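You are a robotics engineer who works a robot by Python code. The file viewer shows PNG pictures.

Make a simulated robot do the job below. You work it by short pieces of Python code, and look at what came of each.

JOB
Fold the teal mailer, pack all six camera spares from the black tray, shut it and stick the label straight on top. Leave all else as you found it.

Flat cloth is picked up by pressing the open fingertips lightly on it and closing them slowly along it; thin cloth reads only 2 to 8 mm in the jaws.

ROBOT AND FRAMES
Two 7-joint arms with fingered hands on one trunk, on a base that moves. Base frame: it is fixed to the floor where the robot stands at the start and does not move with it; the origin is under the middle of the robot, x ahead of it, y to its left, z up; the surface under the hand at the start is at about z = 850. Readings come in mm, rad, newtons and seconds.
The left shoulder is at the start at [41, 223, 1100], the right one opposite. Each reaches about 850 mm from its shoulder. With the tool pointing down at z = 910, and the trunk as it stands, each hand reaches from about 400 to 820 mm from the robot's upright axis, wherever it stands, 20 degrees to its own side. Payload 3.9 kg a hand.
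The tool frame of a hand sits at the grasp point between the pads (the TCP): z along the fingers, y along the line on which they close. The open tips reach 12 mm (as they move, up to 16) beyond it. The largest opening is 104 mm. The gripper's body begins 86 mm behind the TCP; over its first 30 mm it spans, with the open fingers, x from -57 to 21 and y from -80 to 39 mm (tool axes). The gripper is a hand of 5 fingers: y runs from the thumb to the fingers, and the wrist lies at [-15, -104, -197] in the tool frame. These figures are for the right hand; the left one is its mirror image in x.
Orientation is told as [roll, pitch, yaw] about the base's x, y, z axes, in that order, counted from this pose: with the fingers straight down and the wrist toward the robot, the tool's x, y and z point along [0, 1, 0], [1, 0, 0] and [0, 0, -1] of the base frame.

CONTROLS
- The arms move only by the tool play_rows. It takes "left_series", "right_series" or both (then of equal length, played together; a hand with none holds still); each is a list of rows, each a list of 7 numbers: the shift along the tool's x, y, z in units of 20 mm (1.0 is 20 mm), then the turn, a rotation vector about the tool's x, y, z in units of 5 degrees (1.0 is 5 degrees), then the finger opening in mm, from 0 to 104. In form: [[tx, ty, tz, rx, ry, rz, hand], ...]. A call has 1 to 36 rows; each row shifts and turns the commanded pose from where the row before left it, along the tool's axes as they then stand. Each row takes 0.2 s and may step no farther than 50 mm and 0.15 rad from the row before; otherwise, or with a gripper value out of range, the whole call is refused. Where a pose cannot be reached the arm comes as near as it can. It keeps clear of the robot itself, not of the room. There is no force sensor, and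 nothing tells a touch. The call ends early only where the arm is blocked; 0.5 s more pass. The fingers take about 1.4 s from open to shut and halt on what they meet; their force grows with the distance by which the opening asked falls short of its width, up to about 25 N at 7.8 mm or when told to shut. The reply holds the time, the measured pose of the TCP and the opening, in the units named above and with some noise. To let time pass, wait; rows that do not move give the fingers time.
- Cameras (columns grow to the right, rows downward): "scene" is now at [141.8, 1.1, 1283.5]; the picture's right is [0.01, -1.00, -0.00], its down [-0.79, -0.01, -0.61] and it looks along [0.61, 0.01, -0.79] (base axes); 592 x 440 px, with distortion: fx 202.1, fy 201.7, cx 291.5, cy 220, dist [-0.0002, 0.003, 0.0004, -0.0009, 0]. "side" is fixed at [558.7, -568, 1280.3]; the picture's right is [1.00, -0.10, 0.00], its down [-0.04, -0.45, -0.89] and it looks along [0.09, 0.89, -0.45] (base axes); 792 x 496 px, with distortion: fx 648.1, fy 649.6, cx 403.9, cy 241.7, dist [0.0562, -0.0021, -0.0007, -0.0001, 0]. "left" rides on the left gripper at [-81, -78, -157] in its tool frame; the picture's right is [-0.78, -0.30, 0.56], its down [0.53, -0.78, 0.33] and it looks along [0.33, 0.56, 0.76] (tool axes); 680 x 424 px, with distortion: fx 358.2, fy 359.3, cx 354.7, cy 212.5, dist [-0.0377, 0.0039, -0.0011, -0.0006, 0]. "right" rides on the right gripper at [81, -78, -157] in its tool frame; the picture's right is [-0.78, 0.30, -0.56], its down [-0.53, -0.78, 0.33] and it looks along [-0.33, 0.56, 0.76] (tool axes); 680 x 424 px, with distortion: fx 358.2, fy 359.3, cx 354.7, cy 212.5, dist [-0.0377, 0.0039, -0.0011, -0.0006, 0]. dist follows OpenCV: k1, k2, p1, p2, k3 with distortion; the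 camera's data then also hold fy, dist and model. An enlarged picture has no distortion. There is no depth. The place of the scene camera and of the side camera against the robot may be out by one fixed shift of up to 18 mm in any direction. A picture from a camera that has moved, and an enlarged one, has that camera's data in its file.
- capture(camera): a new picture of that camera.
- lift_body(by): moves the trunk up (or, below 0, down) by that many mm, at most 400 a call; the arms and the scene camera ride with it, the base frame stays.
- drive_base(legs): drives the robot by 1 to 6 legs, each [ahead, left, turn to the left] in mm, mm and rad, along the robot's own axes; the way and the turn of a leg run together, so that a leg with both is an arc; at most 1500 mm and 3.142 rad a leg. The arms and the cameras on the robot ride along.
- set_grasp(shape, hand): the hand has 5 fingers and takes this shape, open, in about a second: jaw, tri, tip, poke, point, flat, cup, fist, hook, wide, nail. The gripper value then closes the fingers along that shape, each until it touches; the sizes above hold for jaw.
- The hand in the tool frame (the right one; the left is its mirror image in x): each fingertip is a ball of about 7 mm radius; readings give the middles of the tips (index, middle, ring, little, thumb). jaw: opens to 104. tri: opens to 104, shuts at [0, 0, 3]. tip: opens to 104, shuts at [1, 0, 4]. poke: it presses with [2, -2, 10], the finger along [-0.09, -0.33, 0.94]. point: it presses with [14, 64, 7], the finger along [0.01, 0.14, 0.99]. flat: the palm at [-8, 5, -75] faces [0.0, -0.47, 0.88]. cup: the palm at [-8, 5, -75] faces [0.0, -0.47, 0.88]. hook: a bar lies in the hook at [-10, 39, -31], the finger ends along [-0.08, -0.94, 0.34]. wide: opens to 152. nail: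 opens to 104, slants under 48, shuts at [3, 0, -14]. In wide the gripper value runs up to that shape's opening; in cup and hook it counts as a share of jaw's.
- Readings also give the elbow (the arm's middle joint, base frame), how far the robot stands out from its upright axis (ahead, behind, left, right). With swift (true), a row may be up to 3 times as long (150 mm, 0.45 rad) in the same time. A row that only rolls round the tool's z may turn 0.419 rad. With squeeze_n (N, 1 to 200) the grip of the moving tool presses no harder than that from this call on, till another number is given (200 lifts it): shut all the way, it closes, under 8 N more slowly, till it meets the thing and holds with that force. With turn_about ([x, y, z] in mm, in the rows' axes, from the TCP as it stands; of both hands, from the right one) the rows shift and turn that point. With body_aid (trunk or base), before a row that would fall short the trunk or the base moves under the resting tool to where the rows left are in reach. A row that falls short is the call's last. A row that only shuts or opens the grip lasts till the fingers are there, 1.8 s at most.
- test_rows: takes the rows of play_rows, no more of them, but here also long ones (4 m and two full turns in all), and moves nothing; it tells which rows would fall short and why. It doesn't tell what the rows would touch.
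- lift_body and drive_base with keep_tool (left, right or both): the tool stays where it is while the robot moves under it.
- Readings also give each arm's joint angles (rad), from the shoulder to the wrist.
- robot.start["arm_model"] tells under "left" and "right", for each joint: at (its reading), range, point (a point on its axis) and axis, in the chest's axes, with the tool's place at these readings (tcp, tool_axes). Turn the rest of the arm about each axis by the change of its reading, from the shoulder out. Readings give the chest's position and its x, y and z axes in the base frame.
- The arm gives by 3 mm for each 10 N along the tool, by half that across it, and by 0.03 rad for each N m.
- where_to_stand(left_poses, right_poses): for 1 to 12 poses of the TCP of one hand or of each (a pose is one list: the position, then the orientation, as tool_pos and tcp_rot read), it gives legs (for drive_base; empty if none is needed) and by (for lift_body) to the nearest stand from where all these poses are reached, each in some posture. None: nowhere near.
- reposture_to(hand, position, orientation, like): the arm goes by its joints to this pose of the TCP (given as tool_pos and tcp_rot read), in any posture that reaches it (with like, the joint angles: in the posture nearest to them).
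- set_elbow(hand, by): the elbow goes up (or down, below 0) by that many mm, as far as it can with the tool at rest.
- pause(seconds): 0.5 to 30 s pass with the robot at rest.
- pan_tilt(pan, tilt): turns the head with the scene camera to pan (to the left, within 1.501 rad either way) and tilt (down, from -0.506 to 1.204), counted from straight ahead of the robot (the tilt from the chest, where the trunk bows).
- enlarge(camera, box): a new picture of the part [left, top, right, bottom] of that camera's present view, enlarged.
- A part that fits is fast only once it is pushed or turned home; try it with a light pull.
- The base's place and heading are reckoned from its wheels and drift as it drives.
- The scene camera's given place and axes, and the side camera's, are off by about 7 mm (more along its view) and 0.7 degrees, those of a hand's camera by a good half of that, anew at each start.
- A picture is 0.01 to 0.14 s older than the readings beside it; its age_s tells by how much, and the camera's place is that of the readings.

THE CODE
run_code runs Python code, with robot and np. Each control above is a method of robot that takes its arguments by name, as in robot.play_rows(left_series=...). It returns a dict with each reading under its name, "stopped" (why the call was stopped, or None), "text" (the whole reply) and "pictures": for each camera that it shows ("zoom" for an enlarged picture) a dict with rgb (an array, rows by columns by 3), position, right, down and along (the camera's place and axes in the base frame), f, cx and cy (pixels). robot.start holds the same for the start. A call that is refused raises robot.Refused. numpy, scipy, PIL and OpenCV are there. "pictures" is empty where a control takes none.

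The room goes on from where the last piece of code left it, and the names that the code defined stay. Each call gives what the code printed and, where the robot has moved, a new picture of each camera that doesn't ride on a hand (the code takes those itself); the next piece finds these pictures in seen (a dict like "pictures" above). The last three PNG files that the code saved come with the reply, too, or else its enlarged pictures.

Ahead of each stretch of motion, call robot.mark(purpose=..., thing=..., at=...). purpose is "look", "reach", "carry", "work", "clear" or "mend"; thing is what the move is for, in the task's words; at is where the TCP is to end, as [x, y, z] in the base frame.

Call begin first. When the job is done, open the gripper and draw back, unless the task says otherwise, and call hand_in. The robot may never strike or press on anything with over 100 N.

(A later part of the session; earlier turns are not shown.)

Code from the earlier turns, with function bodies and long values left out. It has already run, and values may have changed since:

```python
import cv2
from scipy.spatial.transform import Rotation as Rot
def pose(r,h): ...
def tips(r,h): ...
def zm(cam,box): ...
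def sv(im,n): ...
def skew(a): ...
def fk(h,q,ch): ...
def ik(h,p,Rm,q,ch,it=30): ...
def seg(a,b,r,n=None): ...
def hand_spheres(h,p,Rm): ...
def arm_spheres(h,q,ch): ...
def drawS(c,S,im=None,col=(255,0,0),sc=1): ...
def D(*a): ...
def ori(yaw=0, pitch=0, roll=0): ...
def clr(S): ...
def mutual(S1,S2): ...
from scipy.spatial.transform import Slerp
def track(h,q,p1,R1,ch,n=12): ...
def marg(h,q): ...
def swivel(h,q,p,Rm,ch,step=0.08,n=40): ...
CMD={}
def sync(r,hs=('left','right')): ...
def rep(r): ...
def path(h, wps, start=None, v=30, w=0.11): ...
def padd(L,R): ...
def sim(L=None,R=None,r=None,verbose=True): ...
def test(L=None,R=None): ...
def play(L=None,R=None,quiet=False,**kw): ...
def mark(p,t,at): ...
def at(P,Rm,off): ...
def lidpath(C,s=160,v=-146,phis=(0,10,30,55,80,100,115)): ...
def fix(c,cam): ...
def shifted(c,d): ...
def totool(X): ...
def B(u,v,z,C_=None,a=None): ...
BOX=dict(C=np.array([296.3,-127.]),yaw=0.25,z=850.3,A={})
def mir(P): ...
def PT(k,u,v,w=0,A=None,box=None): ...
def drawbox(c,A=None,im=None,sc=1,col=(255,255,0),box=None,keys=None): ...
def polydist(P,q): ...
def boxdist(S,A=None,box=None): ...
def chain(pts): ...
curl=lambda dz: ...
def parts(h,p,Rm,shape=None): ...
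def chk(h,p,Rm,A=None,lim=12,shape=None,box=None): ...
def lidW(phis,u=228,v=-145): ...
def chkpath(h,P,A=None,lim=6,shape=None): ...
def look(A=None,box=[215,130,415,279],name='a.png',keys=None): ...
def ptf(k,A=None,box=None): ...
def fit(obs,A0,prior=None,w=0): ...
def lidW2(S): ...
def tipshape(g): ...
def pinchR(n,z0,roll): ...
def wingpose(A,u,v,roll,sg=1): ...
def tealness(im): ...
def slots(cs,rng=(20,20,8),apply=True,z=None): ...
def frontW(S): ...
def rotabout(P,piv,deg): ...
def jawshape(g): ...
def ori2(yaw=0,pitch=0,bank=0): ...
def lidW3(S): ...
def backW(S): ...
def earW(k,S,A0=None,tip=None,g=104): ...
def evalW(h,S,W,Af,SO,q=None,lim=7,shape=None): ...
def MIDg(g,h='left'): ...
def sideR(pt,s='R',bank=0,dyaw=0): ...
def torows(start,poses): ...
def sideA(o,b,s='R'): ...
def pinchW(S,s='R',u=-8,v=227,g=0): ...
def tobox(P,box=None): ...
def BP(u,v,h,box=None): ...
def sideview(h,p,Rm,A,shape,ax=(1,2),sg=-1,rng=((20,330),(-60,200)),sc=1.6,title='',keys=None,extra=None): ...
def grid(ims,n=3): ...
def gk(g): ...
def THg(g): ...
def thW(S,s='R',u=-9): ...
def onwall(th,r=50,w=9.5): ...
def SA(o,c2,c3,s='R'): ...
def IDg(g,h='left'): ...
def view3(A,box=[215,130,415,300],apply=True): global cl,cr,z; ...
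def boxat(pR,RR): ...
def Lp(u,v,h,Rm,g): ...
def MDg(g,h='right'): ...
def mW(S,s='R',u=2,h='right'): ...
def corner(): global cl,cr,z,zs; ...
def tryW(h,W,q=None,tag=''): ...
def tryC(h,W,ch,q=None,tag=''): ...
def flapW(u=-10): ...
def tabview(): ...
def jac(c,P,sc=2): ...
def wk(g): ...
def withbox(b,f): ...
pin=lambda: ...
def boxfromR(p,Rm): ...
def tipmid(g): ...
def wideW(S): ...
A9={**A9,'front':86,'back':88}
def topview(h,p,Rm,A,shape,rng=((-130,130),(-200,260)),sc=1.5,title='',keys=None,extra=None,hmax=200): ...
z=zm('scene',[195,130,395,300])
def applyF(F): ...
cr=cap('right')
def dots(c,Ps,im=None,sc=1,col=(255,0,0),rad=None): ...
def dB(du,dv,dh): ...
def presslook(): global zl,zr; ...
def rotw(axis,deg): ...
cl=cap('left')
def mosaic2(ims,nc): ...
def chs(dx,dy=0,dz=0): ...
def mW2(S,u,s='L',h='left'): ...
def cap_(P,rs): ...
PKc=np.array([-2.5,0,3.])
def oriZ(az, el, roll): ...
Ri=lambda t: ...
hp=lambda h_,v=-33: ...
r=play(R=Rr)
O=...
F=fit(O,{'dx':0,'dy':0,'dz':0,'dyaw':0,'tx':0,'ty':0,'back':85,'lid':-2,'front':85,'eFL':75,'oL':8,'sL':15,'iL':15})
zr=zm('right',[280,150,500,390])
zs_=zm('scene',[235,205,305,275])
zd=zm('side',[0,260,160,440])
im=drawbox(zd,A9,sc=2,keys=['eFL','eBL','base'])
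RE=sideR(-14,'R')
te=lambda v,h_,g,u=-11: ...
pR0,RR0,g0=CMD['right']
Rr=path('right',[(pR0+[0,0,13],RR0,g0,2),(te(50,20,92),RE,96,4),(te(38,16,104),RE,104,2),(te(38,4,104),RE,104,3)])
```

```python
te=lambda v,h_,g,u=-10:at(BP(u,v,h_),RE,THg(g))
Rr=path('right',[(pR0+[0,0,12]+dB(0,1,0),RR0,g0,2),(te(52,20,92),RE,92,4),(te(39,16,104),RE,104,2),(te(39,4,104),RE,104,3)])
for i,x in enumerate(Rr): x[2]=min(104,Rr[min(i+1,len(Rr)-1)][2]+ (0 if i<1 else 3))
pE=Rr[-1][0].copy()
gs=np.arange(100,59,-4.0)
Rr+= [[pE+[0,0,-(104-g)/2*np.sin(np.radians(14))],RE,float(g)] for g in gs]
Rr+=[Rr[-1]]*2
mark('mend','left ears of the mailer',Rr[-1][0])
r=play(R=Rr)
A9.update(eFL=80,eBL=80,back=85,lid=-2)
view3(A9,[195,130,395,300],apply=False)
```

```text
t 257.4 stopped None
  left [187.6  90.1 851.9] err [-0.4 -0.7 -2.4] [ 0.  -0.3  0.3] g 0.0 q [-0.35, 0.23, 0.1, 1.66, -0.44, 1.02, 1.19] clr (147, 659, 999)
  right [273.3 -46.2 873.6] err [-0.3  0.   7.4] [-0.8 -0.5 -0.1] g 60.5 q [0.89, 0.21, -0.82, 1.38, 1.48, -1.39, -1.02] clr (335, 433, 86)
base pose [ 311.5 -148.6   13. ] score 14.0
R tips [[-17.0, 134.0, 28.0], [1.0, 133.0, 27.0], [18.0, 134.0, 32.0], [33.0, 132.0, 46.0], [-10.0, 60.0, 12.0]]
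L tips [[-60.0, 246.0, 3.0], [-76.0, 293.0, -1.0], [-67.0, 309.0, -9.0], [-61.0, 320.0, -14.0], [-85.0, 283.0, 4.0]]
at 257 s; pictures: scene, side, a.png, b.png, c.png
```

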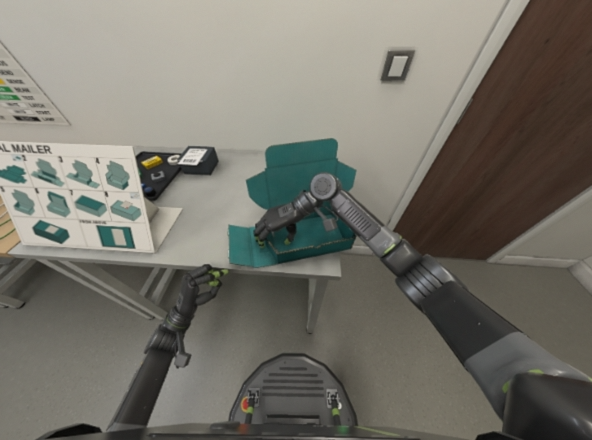

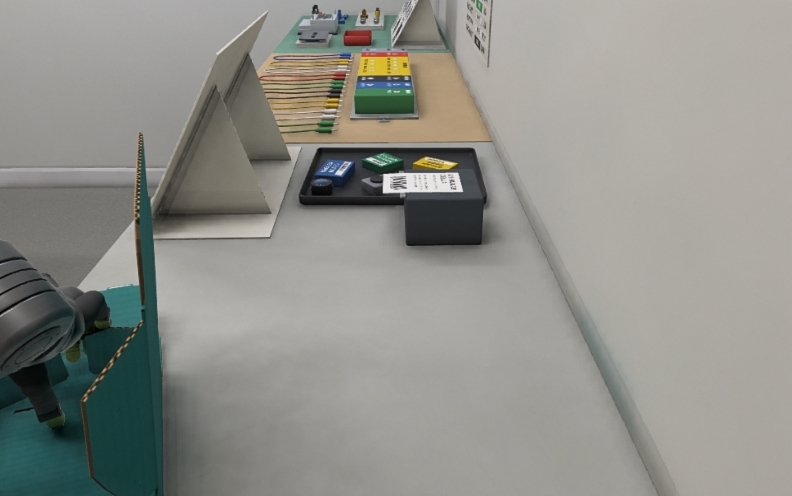

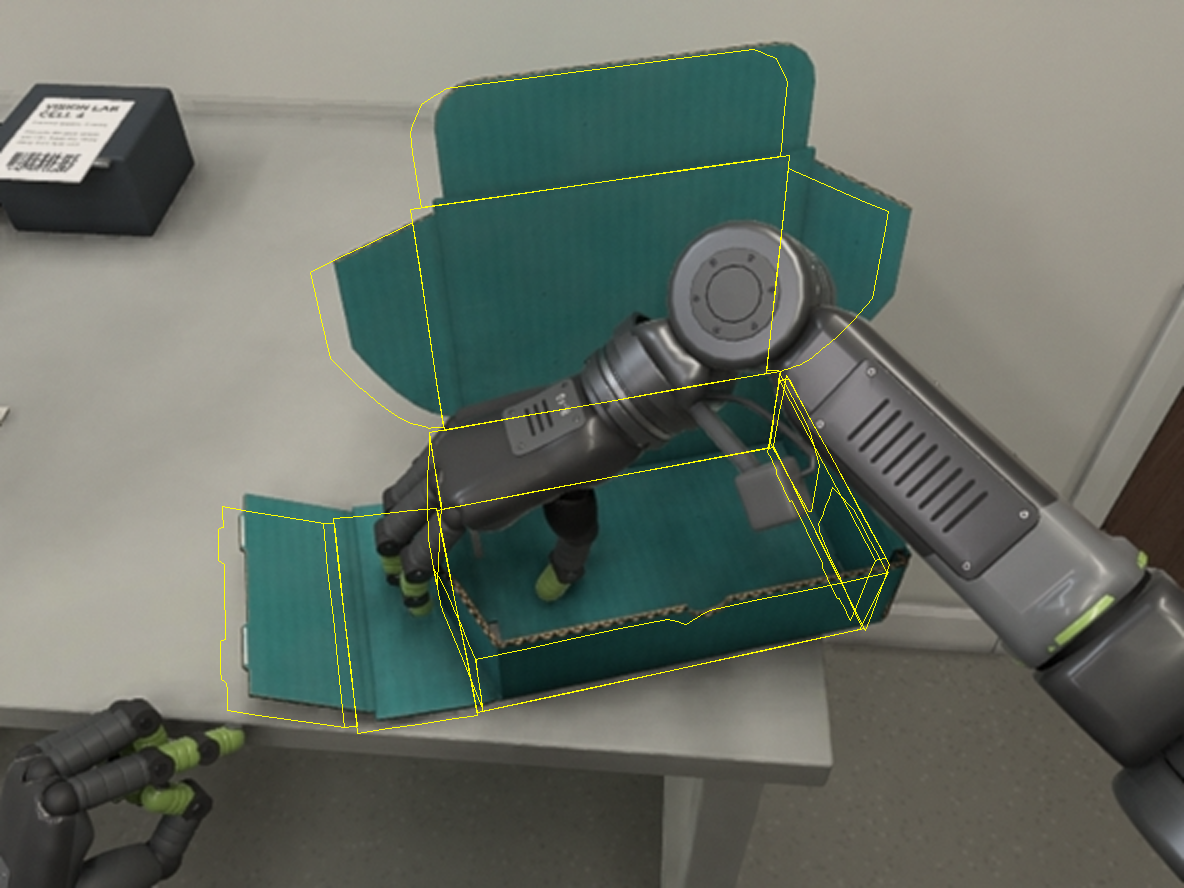

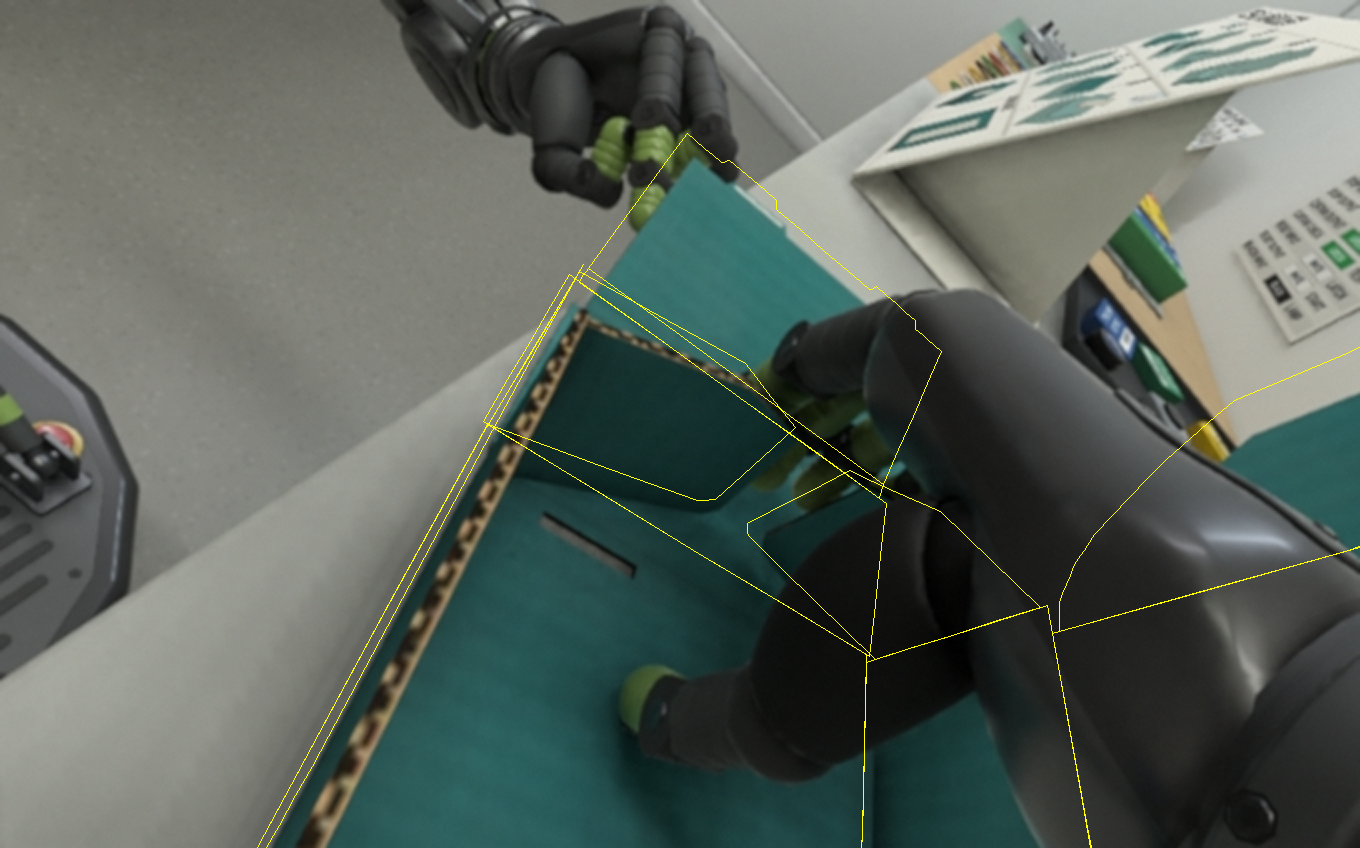

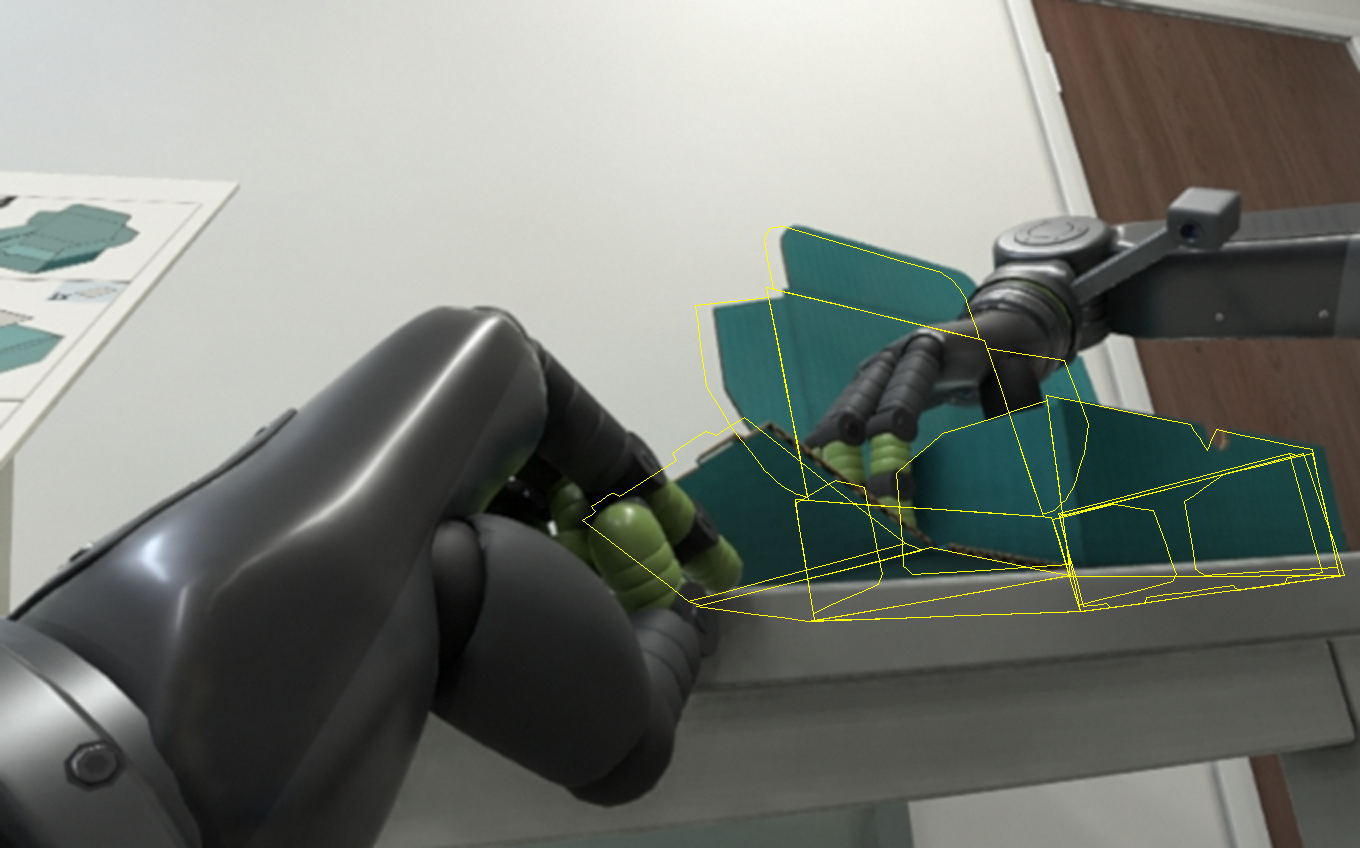

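```python
BOX.update(C=np.array([311.5,-148.6]),yaw=13.0)
O=[(z,2,[('iL',68,247,246,494),('iL',-68,247,250,694),('oL',75,177.7,352,506),('oL',-75,177.7,378,718),('base',-73.5,112,501,699),('front',-138.5,110.3,500,645),('base',-73.5,-113.3,885,619),('lid',282.5,-101.3,815,148),('lid',282.5,101.3,433,200),('wL',256,156.5,335,260),('eFL',-120.5,179,437,567)]),
   (cr,2,[('iL',-68,247,696,159),('oL',-75,177.7,580,303),('front',-138.5,110.3,586,318),('eFL',-133,155,752,383),('eFL',-77.5,175,710,510)]),
   (cl,2,[('iL',-68,247,772,424),('oL',-75,177.7,950,546),('front',-138.5,110.3,1065,400),('eFL',-120.5,179,915,470)])]
F=fit(O,{'dx':0,'dy':0,'dz':0,'dyaw':0,'tx':0,'ty':0,'back':85,'lid':-2,'front':85,'eFL':72,'oL':8,'sL':15,'iL':15},prior={'back':3})
A9.update(applyF(F)); print(BOX); A9['eBL']=A9['eFL']
print(tobox(tips(r,'right')).round(0)); print(r['right_fingertips'])
print(chk('right',*pose(r,'right'),A9,12,'j60'))
zd=zm('side',[20,290,140,450]); sv(cv2.resize(zd['rgb'],None,fx=1.5,fy=1.5),'a.png')
zs_=zm('scene',[270,222,300,246]); sv(cv2.resize(zs_['rgb'],None,fx=1.5,fy=1.5),'b.png')
zr=zm('right',[280,310,380,390]); sv(cv2.resize(zr['rgb'],None,fx=1.5,fy=1.5),'c.png')
```

```text
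{'dx': 2.4, 'dy': -0.6, 'dz': 1.4, 'dyaw': 0.8, 'tx': -0.1, 'ty': -0.1, 'back': 84.4, 'lid': -0.3, 'front': 83.3, 'eFL': 70.8, 'oL': 8.1, 'sL': 7.9, 'iL': 17.7} rms 1.53 max 7.2
{'C': array([ 313.9, -149.2]), 'yaw': 13.8, 'z': 850.8, 'A': {'wR': 30.7, 'back': 64, 'lid': 0.1, 'front': 74, 'eBR': 67, 'eFR': 67}}
[[-22. 148.  28.]
 [ -4. 147.  27.]
 [ 13. 147.  32.]
 [ 28. 146.  46.]
 [-14.  73.  12.]]
[[6.7, 38.2, 3.8], [-10.9, 37.2, 3.9], [-28.0, 38.3, 0.0], [-43.1, 40.1, -14.2], [-0.5, -38.0, 2.5]]
['index[12/18]-eFL 3', 'mid[20/20]-eBL 12', 'mid[20/20]-eFL 7', 'ring[13/18]-eBL 4', 'little[11/14]-eBL -1', 'thumb[20/20]-base 2', 'thumb-table 5']
at 257 s; pictures: a.png, b.png, c.png
```

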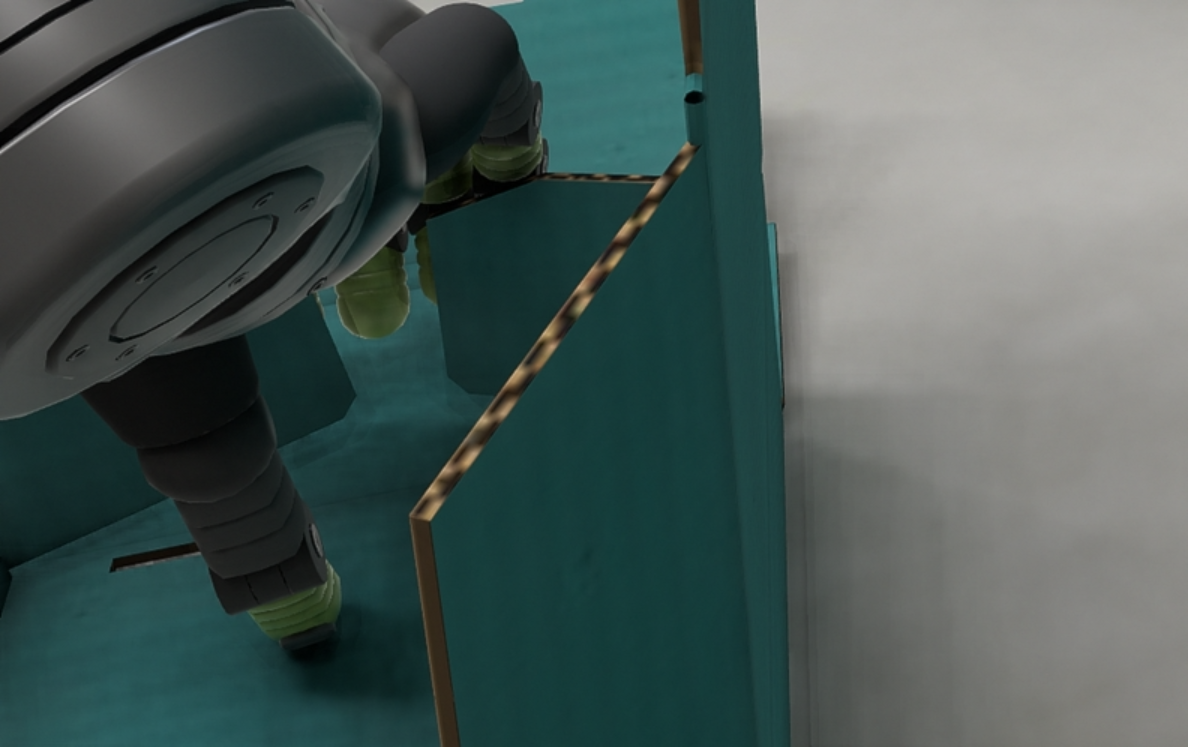

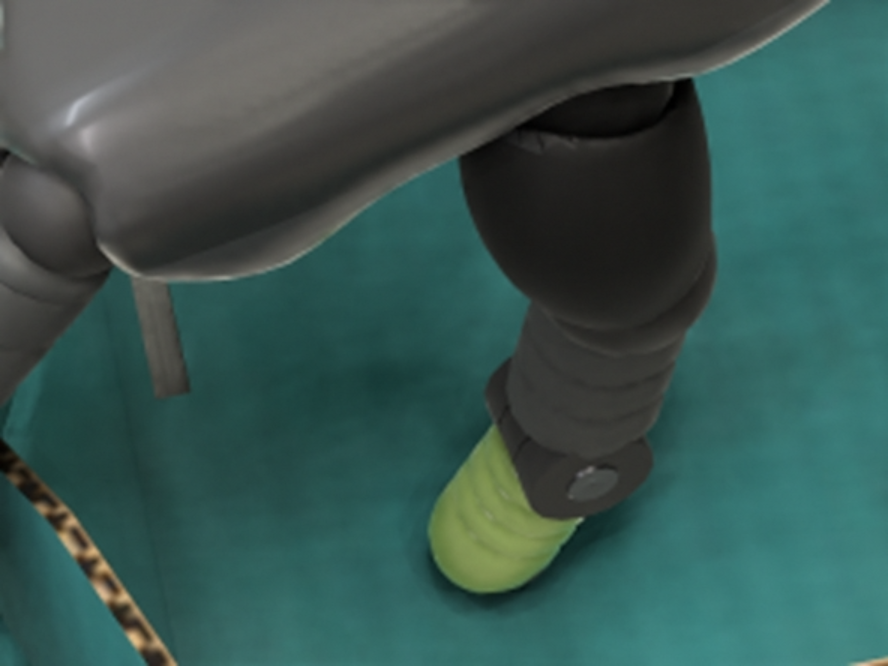

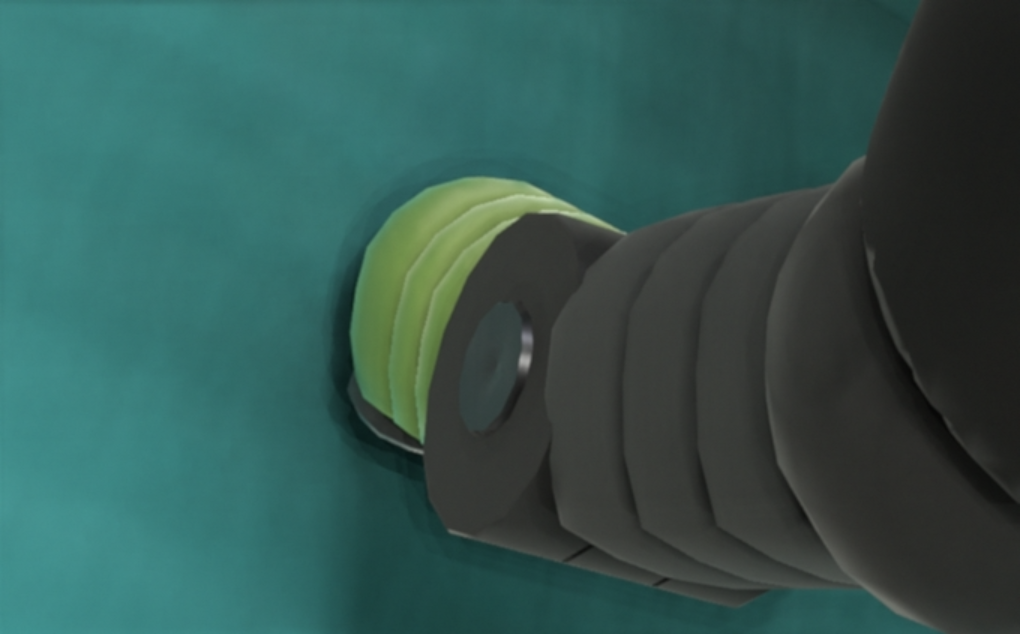

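```python
pE,RE0,g0=CMD['right']; vE=tobox(pE)[0]
Rr=[]; gs=np.arange(56,7,-4.0)
for i,g in enumerate(gs):
    Rm=Slerp([0,1],Rot.from_matrix([RE0,sideR(-22,'R')]))((i+1)/len(gs)).as_matrix()
    p=pE.copy(); p[2]=BOX['z']+4.5-(Rm@THg(g))[2]; Rr.append([p,Rm,float(g)])
Rr+=[Rr[-1]]*3
for p,Rm,g in Rr[::3]: print(g,tobox(p+Rm@THg(g)).round(0),tobox(p+Rm@IDg(g,'right')).round(0))
RK2=oriZ(-48,-6,10)
L=path('left',[(at(BP(-62,240,17),RK2,PKc),RK2,0,4),(at(BP(-50,222,19),RK2,PKc),RK2,0,4)])
for p,Rm,g in L: print(chk('left',p,Rm,A9,6))
mark('mend','left ears of the mailer',Rr[-1][0])
r=play(L=L,R=Rr)
A9.update(eFL=88,eBL=88)
view3(A9,[195,130,395,300],apply=False)
```

```text
56.0 [[-14.  76.   4.]] [[-21. 144.  22.]]
44.0 [[-14.  82.   4.]] [[-21. 138.  20.]]
32.0 [[-14.  88.   4.]] [[-21. 132.  18.]]
20.0 [[-15.  94.   4.]] [[-21. 127.  16.]]
8.0 [[-15. 100.   4.]] [[-21. 121.  12.]]
8.0 [[-15. 100.   4.]] [[-21. 121.  12.]]
[]
[]
[]
[]
[]
[]
[]
['index[16/23]-iL 5', 'little-table 5']
t 260.9 stopped None
  left [212.7  58.  867.8] err [ 0.5 -0.4 -1.9] [-0.  -0.3 -0.1] g 0.0 q [-0.25, 0.22, 0.05, 1.65, -0.52, 1.02, 1.09] clr (154, 630, 999)
  right [273.6 -44.4 864.9] err [-0.   1.8  2.4] [ 0.1 -0.2  0.1] g 13.8 q [0.81, 0.22, -0.75, 1.34, 1.58, -1.35, -1.15] clr (346, 429, 74)
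base pose [ 321.6 -149.7   15.7] score 11.8
R tips [[-21.0, 123.0, 16.0], [-3.0, 127.0, 17.0], [12.0, 122.0, 18.0], [27.0, 120.0, 31.0], [-15.0, 111.0, 16.0]]
L tips [[-49.0, 222.0, 18.0], [-65.0, 270.0, 16.0], [-54.0, 285.0, 11.0], [-47.0, 297.0, 8.0], [-74.0, 259.0, 19.0]]
at 261 s; pictures: scene, side, a.png, b.png, c.png
```

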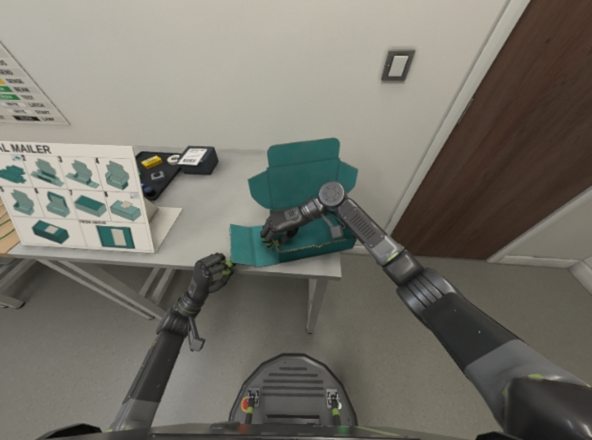

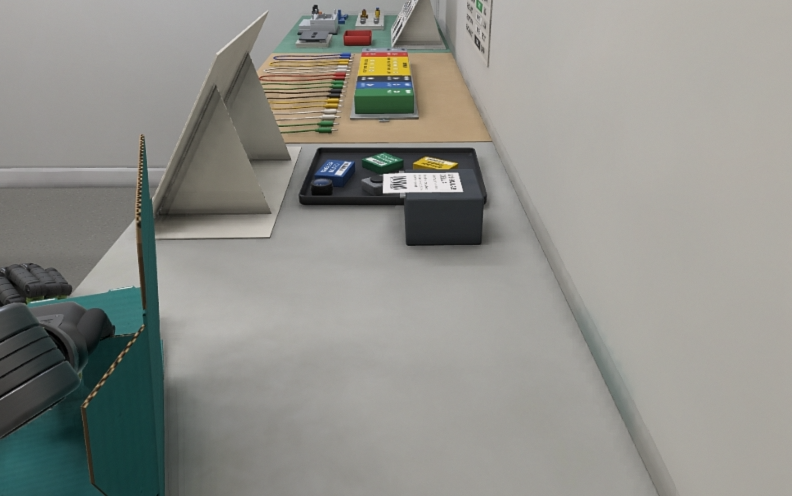

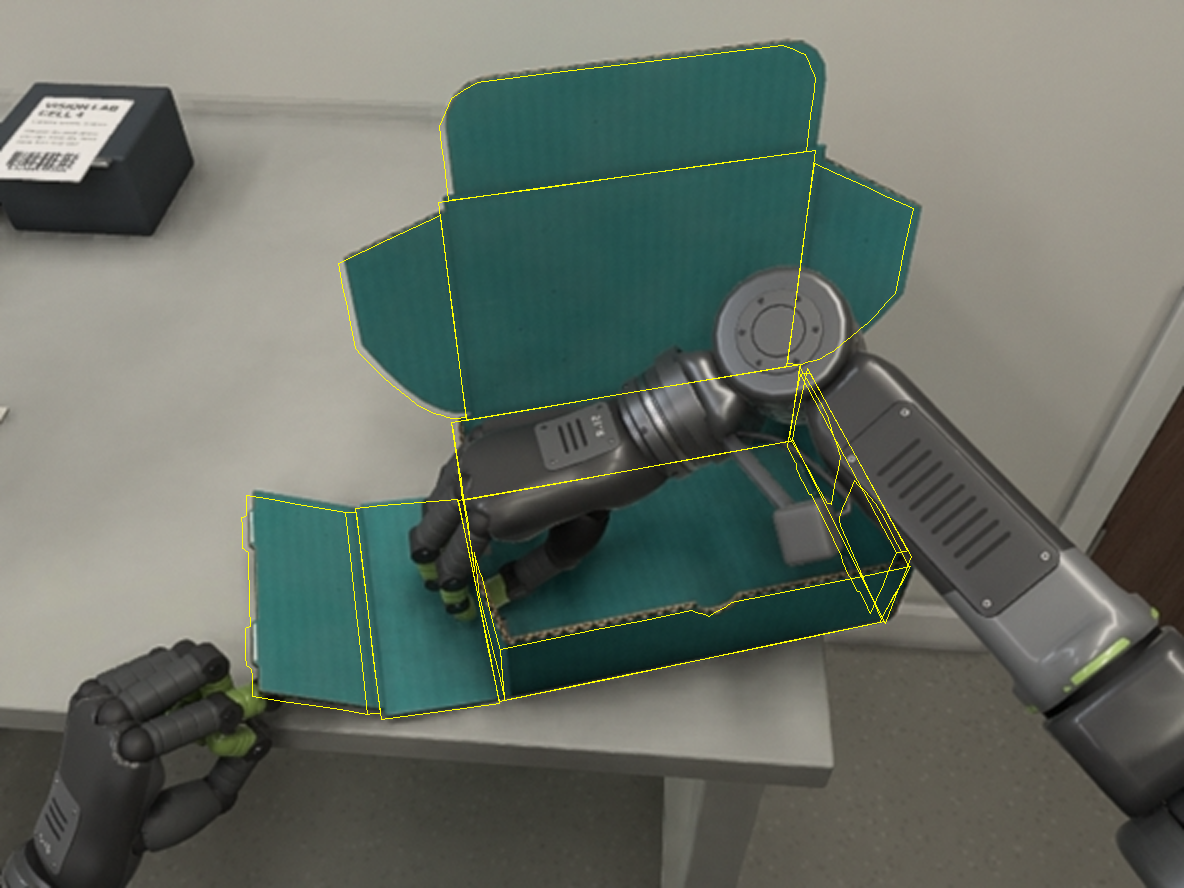

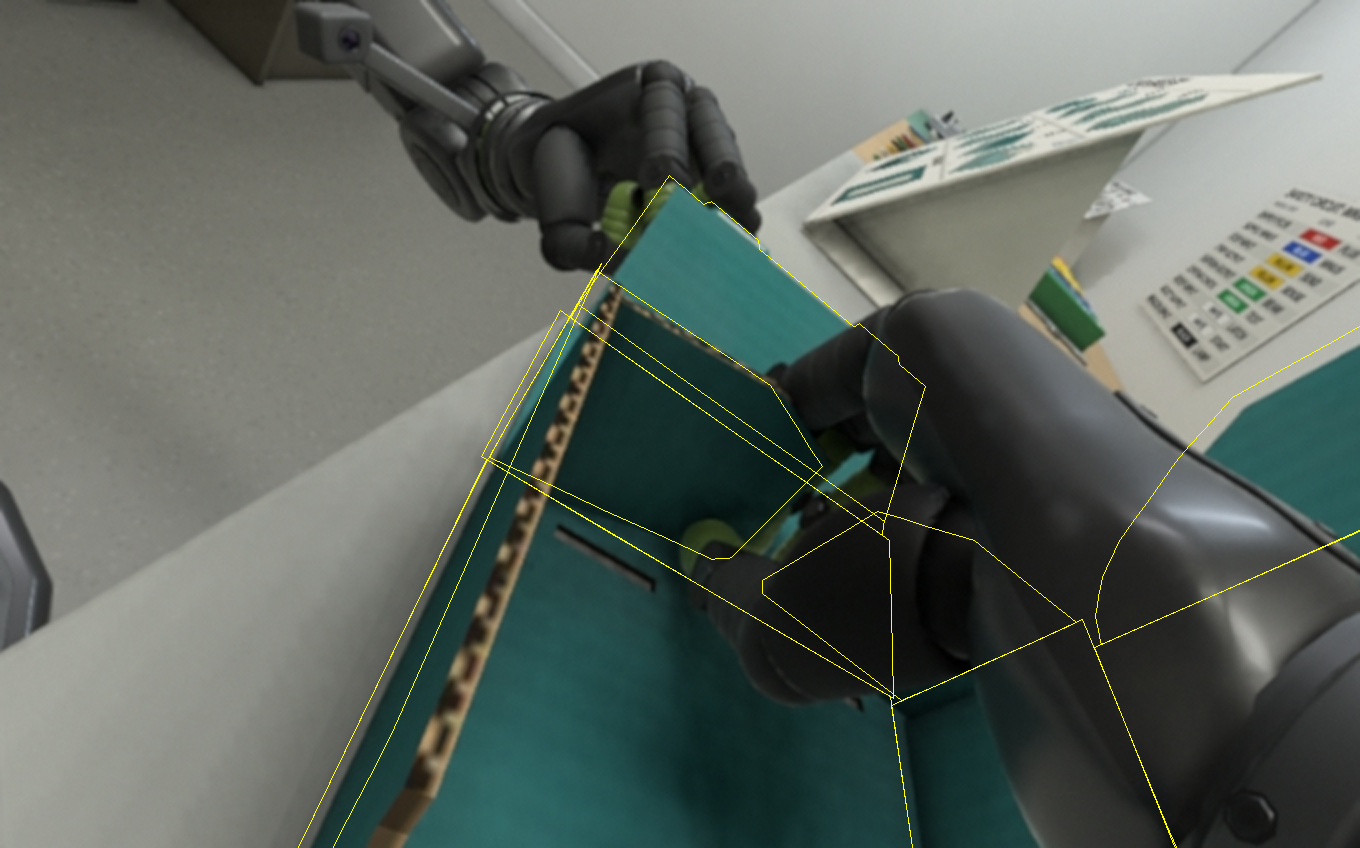

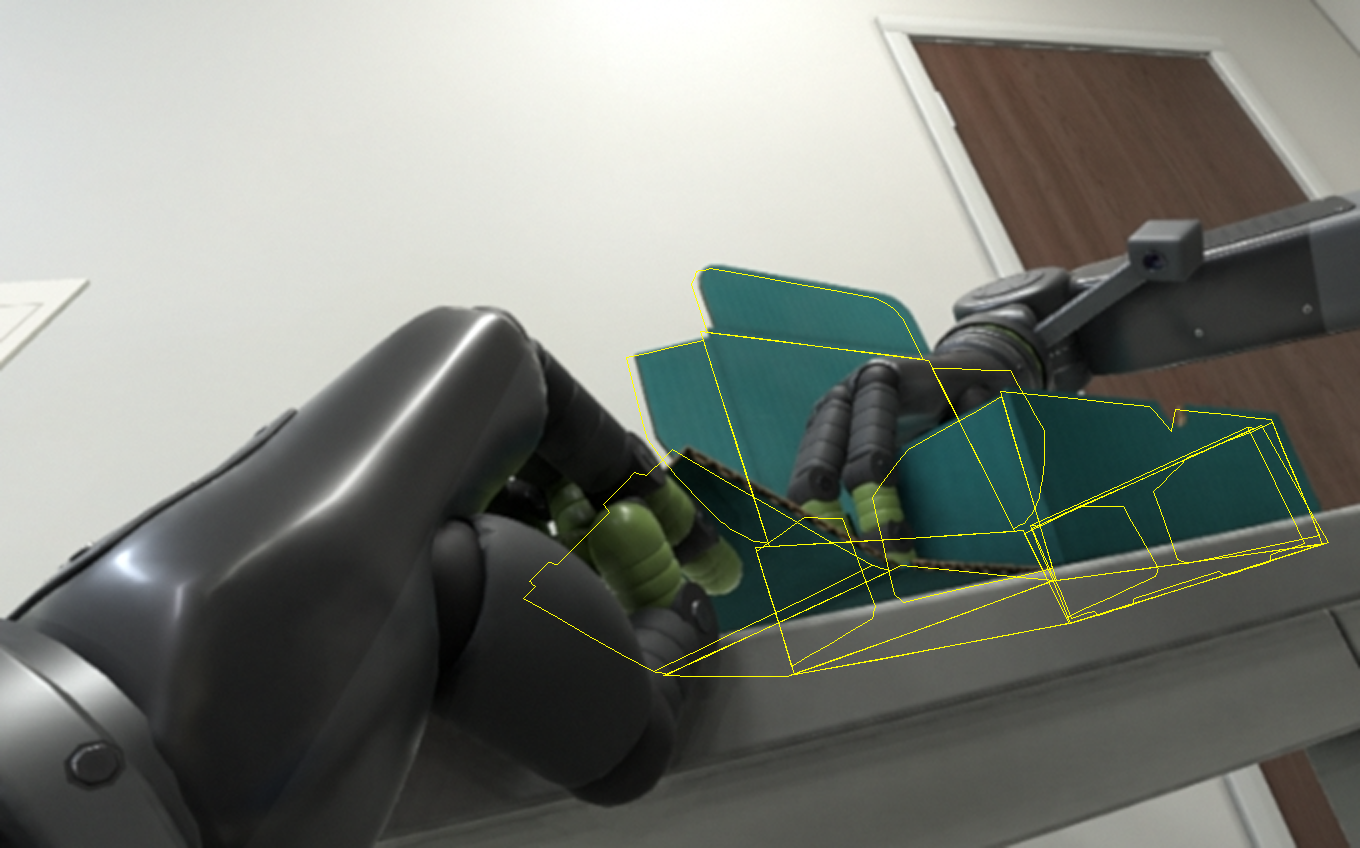

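```python
O=[(z,2,[('iL',68,247,255,491),('iL',-68,247,258,691),('oL',-75,177.7,385,714),('base',-73.5,112,510,697),('front',-138.5,110.3,510,641),('lid',282.5,-101.3,825,146),('lid',282.5,101.3,445,198),('wL',256,156.5,346,260)]),
   (cr,2,[('iL',-68,247,676,183),('front',-138.5,110.3,620,290)]),(cl,2,[('iL',-68,247,688,450),('front',-138.5,110.3,1020,390)])]
F=fit(O,{'dx':0,'dy':0,'dz':1,'dyaw':0,'back':85,'lid':-2,'front':85,'oL':8,'sL':10,'iL':15},prior={'back':3})
A9.update(applyF(F)); print(BOX)
print(tobox(tips(r,'right')).round(0)); print(r['right_fingertips'])
uI=tobox(tips(r,'right'))[0][0]
def idW(S,u): return [(at(BP(u,v,h_),sideR(pt,'R'),IDg(g,'right')),sideR(pt,'R'),g,n) for v,h_,pt,g,n in S]
W=idW([(125,9,-9,24,3),(125,6.5,3,46,3),(124,6.5,5,90,5),(124,6.5,5,90,1)],uI+2)
thv=124-104*np.cos(np.radians(2))
def thW2(S,u): return [(at(BP(u,v,h_),sideR(pt,'R'),THg(g)),sideR(pt,'R'),g,n) for v,h_,pt,g,n in S]
W+=thW2([(thv,7,-3,90,2),(thv,4,-13,90,3)],uI+8)
Rr=path('right',W); sim(None,Rr)
for i,(p,Rm,g) in enumerate(Rr): print(i,round(g),tobox(p+Rm@THg(g)).round(0),tobox(p+Rm@IDg(g,'right')).round(0),[s for s in chk('right',p,Rm,A9,2,gk(g)) if 'table' not in s and 'base' not in s])
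```

```text
{'dx': 2.7, 'dy': -4.5, 'dz': 1.1, 'dyaw': -0.0, 'back': 85.2, 'lid': -0.9, 'front': 84.3, 'oL': 7.8, 'sL': 7.9, 'iL': 17.9} rms 1.69 max 6.5
{'C': array([ 316.6, -153.7]), 'yaw': 13.8, 'z': 850.8, 'A': {'wR': 30.7, 'back': 64, 'lid': 0.1, 'front': 74, 'eBR': 67, 'eFR': 67}}
[[-23. 128.  16.]
 [ -5. 132.  17.]
 [ 11. 127.  18.]
 [ 26. 125.  31.]
 [-17. 116.  16.]]
[[6.8, 11.4, 2.3], [-11.0, 15.3, 2.6], [-26.3, 11.2, 0.1], [-41.6, 13.7, -12.4], [1.1, 0.6, -1.6]]
sim rows 17 card,wall,table,jointmargin,err {'left': [154.0, 630.0, 999.0, 0.63, 0.0], 'right': [332.0, 417.0, 71.0, 0.51, 0.0]} mutual 171
0 12 [[-16. 100.   4.]] [[-22. 126.  11.]] ['index[18/18]-oL 1', 'mid[20/20]-oL 1', 'little[6/15]-eBL -5']
1 18 [[-15.  93.   3.]] [[-21. 126.  10.]] ['index[18/18]-oL 0', 'mid[20/20]-oL -0', 'little[6/15]-eBL -4']
2 24 [[-15.  87.   4.]] [[-21. 125.   9.]] ['index[18/18]-oL -1', 'mid[20/20]-oL -1', 'little[5/14]-eBL -3']
3 31 [[-14.  79.   6.]] [[-20. 125.   8.]] ['index[18/18]-oL -2', 'mid[20/20]-oL -2', 'ring[17/17]-oL 2', 'little[5/14]-eBL -2']
4 38 [[-14.  72.   8.]] [[-20. 125.   7.]] ['index[18/18]-oL -3', 'mid[20/20]-oL -3', 'ring[17/17]-oL 1', 'little[5/14]-eBL -0']
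5 46 [[-15.  65.  10.]] [[-21. 125.   6.]] ['index[18/18]-oL -3', 'mid[20/20]-oL -4', 'ring[18/18]-oL -0', 'little[5/14]-eBL -0']
6 56 [[-15.  55.  12.]] [[-21. 125.   7.]] ['index[18/18]-oL -3', 'mid[20/20]-oL -4', 'ring[18/18]-oL -0', 'little[5/14]-eBL -2']
7 67 [[-15.  43.  13.]] [[-21. 125.   7.]] ['index[18/18]-oL -3', 'mid[20/20]-oL -4', 'ring[18/18]-oL -0', 'little[6/14]-eBL -5']
8 78 [[-15.  32.  15.]] [[-21. 124.   7.]] ['index[6/18]-eFL -0', 'index[18/18]-oL -3', 'mid[21/21]-oL -4', 'ring[18/18]-oL -0', 'little[7/16]-eBL -8']
9 87 [[-15.  23.  16.]] [[-21. 124.   7.]] ['index[6/18]-eFL -3', 'index[18/18]-oL -3', 'mid[21/21]-oL -4', 'ring[7/18]-eBL 1', 'ring[18/18]-oL -1', 'little[8/16]-eBL -9']
10 90 [[-15.  20.  16.]] [[-21. 124.   6.]] ['index[6/18]-eFL -3', 'index[18/18]-oL -3', 'mid[21/21]-oL -4', 'ring[7/18]-eBL 0', 'ring[18/18]-oL -1', 'little[8/16]-eBL -10']
11 90 [[-15.  20.  16.]] [[-21. 124.   6.]] ['index[6/18]-eFL -3', 'index[18/18]-oL -3', 'mid[21/21]-oL -4', 'ring[7/18]-eBL 0', 'ring[18/18]-oL -1', 'little[8/16]-eBL -10']
12 90 [[-15.  20.  12.]] [[-21. 124.   8.]] ['index[7/18]-eFL -5', 'index[18/18]-oL -2', 'mid[21/21]-oL -2', 'ring[7/18]-eBL -0', 'ring[18/18]-oL 1', 'little[10/16]-eBL -9']
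13 90 [[-15.  20.   7.]] [[-21. 124.  12.]] ['index[8/18]-eFL -7', 'index[18/18]-oL 2', 'mid[21/21]-oL 1', 'ring[8/18]-eBL -2', 'little[11/16]-eBL -9']
14 90 [[-15.  20.   5.]] [[-21. 124.  17.]] ['index[9/18]-eFL -7', 'ring[11/18]-eBL -3', 'little[12/16]-eBL -9']
15 90 [[-15.  20.   4.]] [[-21. 123.  23.]] ['index[11/18]-eFL -8', 'ring[12/18]-eBL -4', 'little[14/16]-eBL -8']
16 90 [[-15.  20.   4.]] [[-21. 122.  27.]] ['index[12/18]-eFL -8', 'mid[14/21]-eFL 1', 'ring[13/18]-eBL -4', 'little[15/16]-eBL -8']
at 261 s; pictures: none, as the robot has not moved
```

```python
W=idW([(128,9,-9,24,3),(128,6.5,3,46,3),(128,6.5,5,90,5),(128,6.5,5,90,1)],uI+2)
thv=24
W+=thW2([(thv,7,-3,90,2),(thv,4,-14,90,3)],uI+8)
Rr=path('right',W)
mark('mend','left ears of the mailer',Rr[-1][0])
r=play(R=Rr)
A9.update(eFL=88,eBL=92)
view3(A9,[195,130,395,300],apply=False)
```

```text
t 264.8 stopped None
  left [212.9  56.9 868.5] err [ 0.7 -1.5 -1.2] [-0.  -0.1 -0.2] g 0.0 q [-0.25, 0.22, 0.05, 1.66, -0.52, 1.02, 1.09] clr (155, 630, 999)
  right [284.1 -85.8 875.5] err [-0.6 -1.   5.6] [-1.1 -0.7 -0.1] g 95.2 q [0.9, 0.29, -0.8, 1.39, 1.53, -1.41, -1.06] clr (374, 421, 86)
base pose [ 310.6 -153.6   13.5] score 6.0
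R tips [[-20.0, 122.0, 30.0], [-4.0, 128.0, 33.0], [13.0, 122.0, 36.0], [27.0, 117.0, 48.0], [-15.0, 25.0, 10.0]]
L tips [[-51.0, 226.0, 16.0], [-66.0, 273.0, 17.0], [-56.0, 289.0, 12.0], [-49.0, 301.0, 9.0], [-75.0, 263.0, 19.0]]
at 265 s; pictures: scene, side, a.png, b.png, c.png
```

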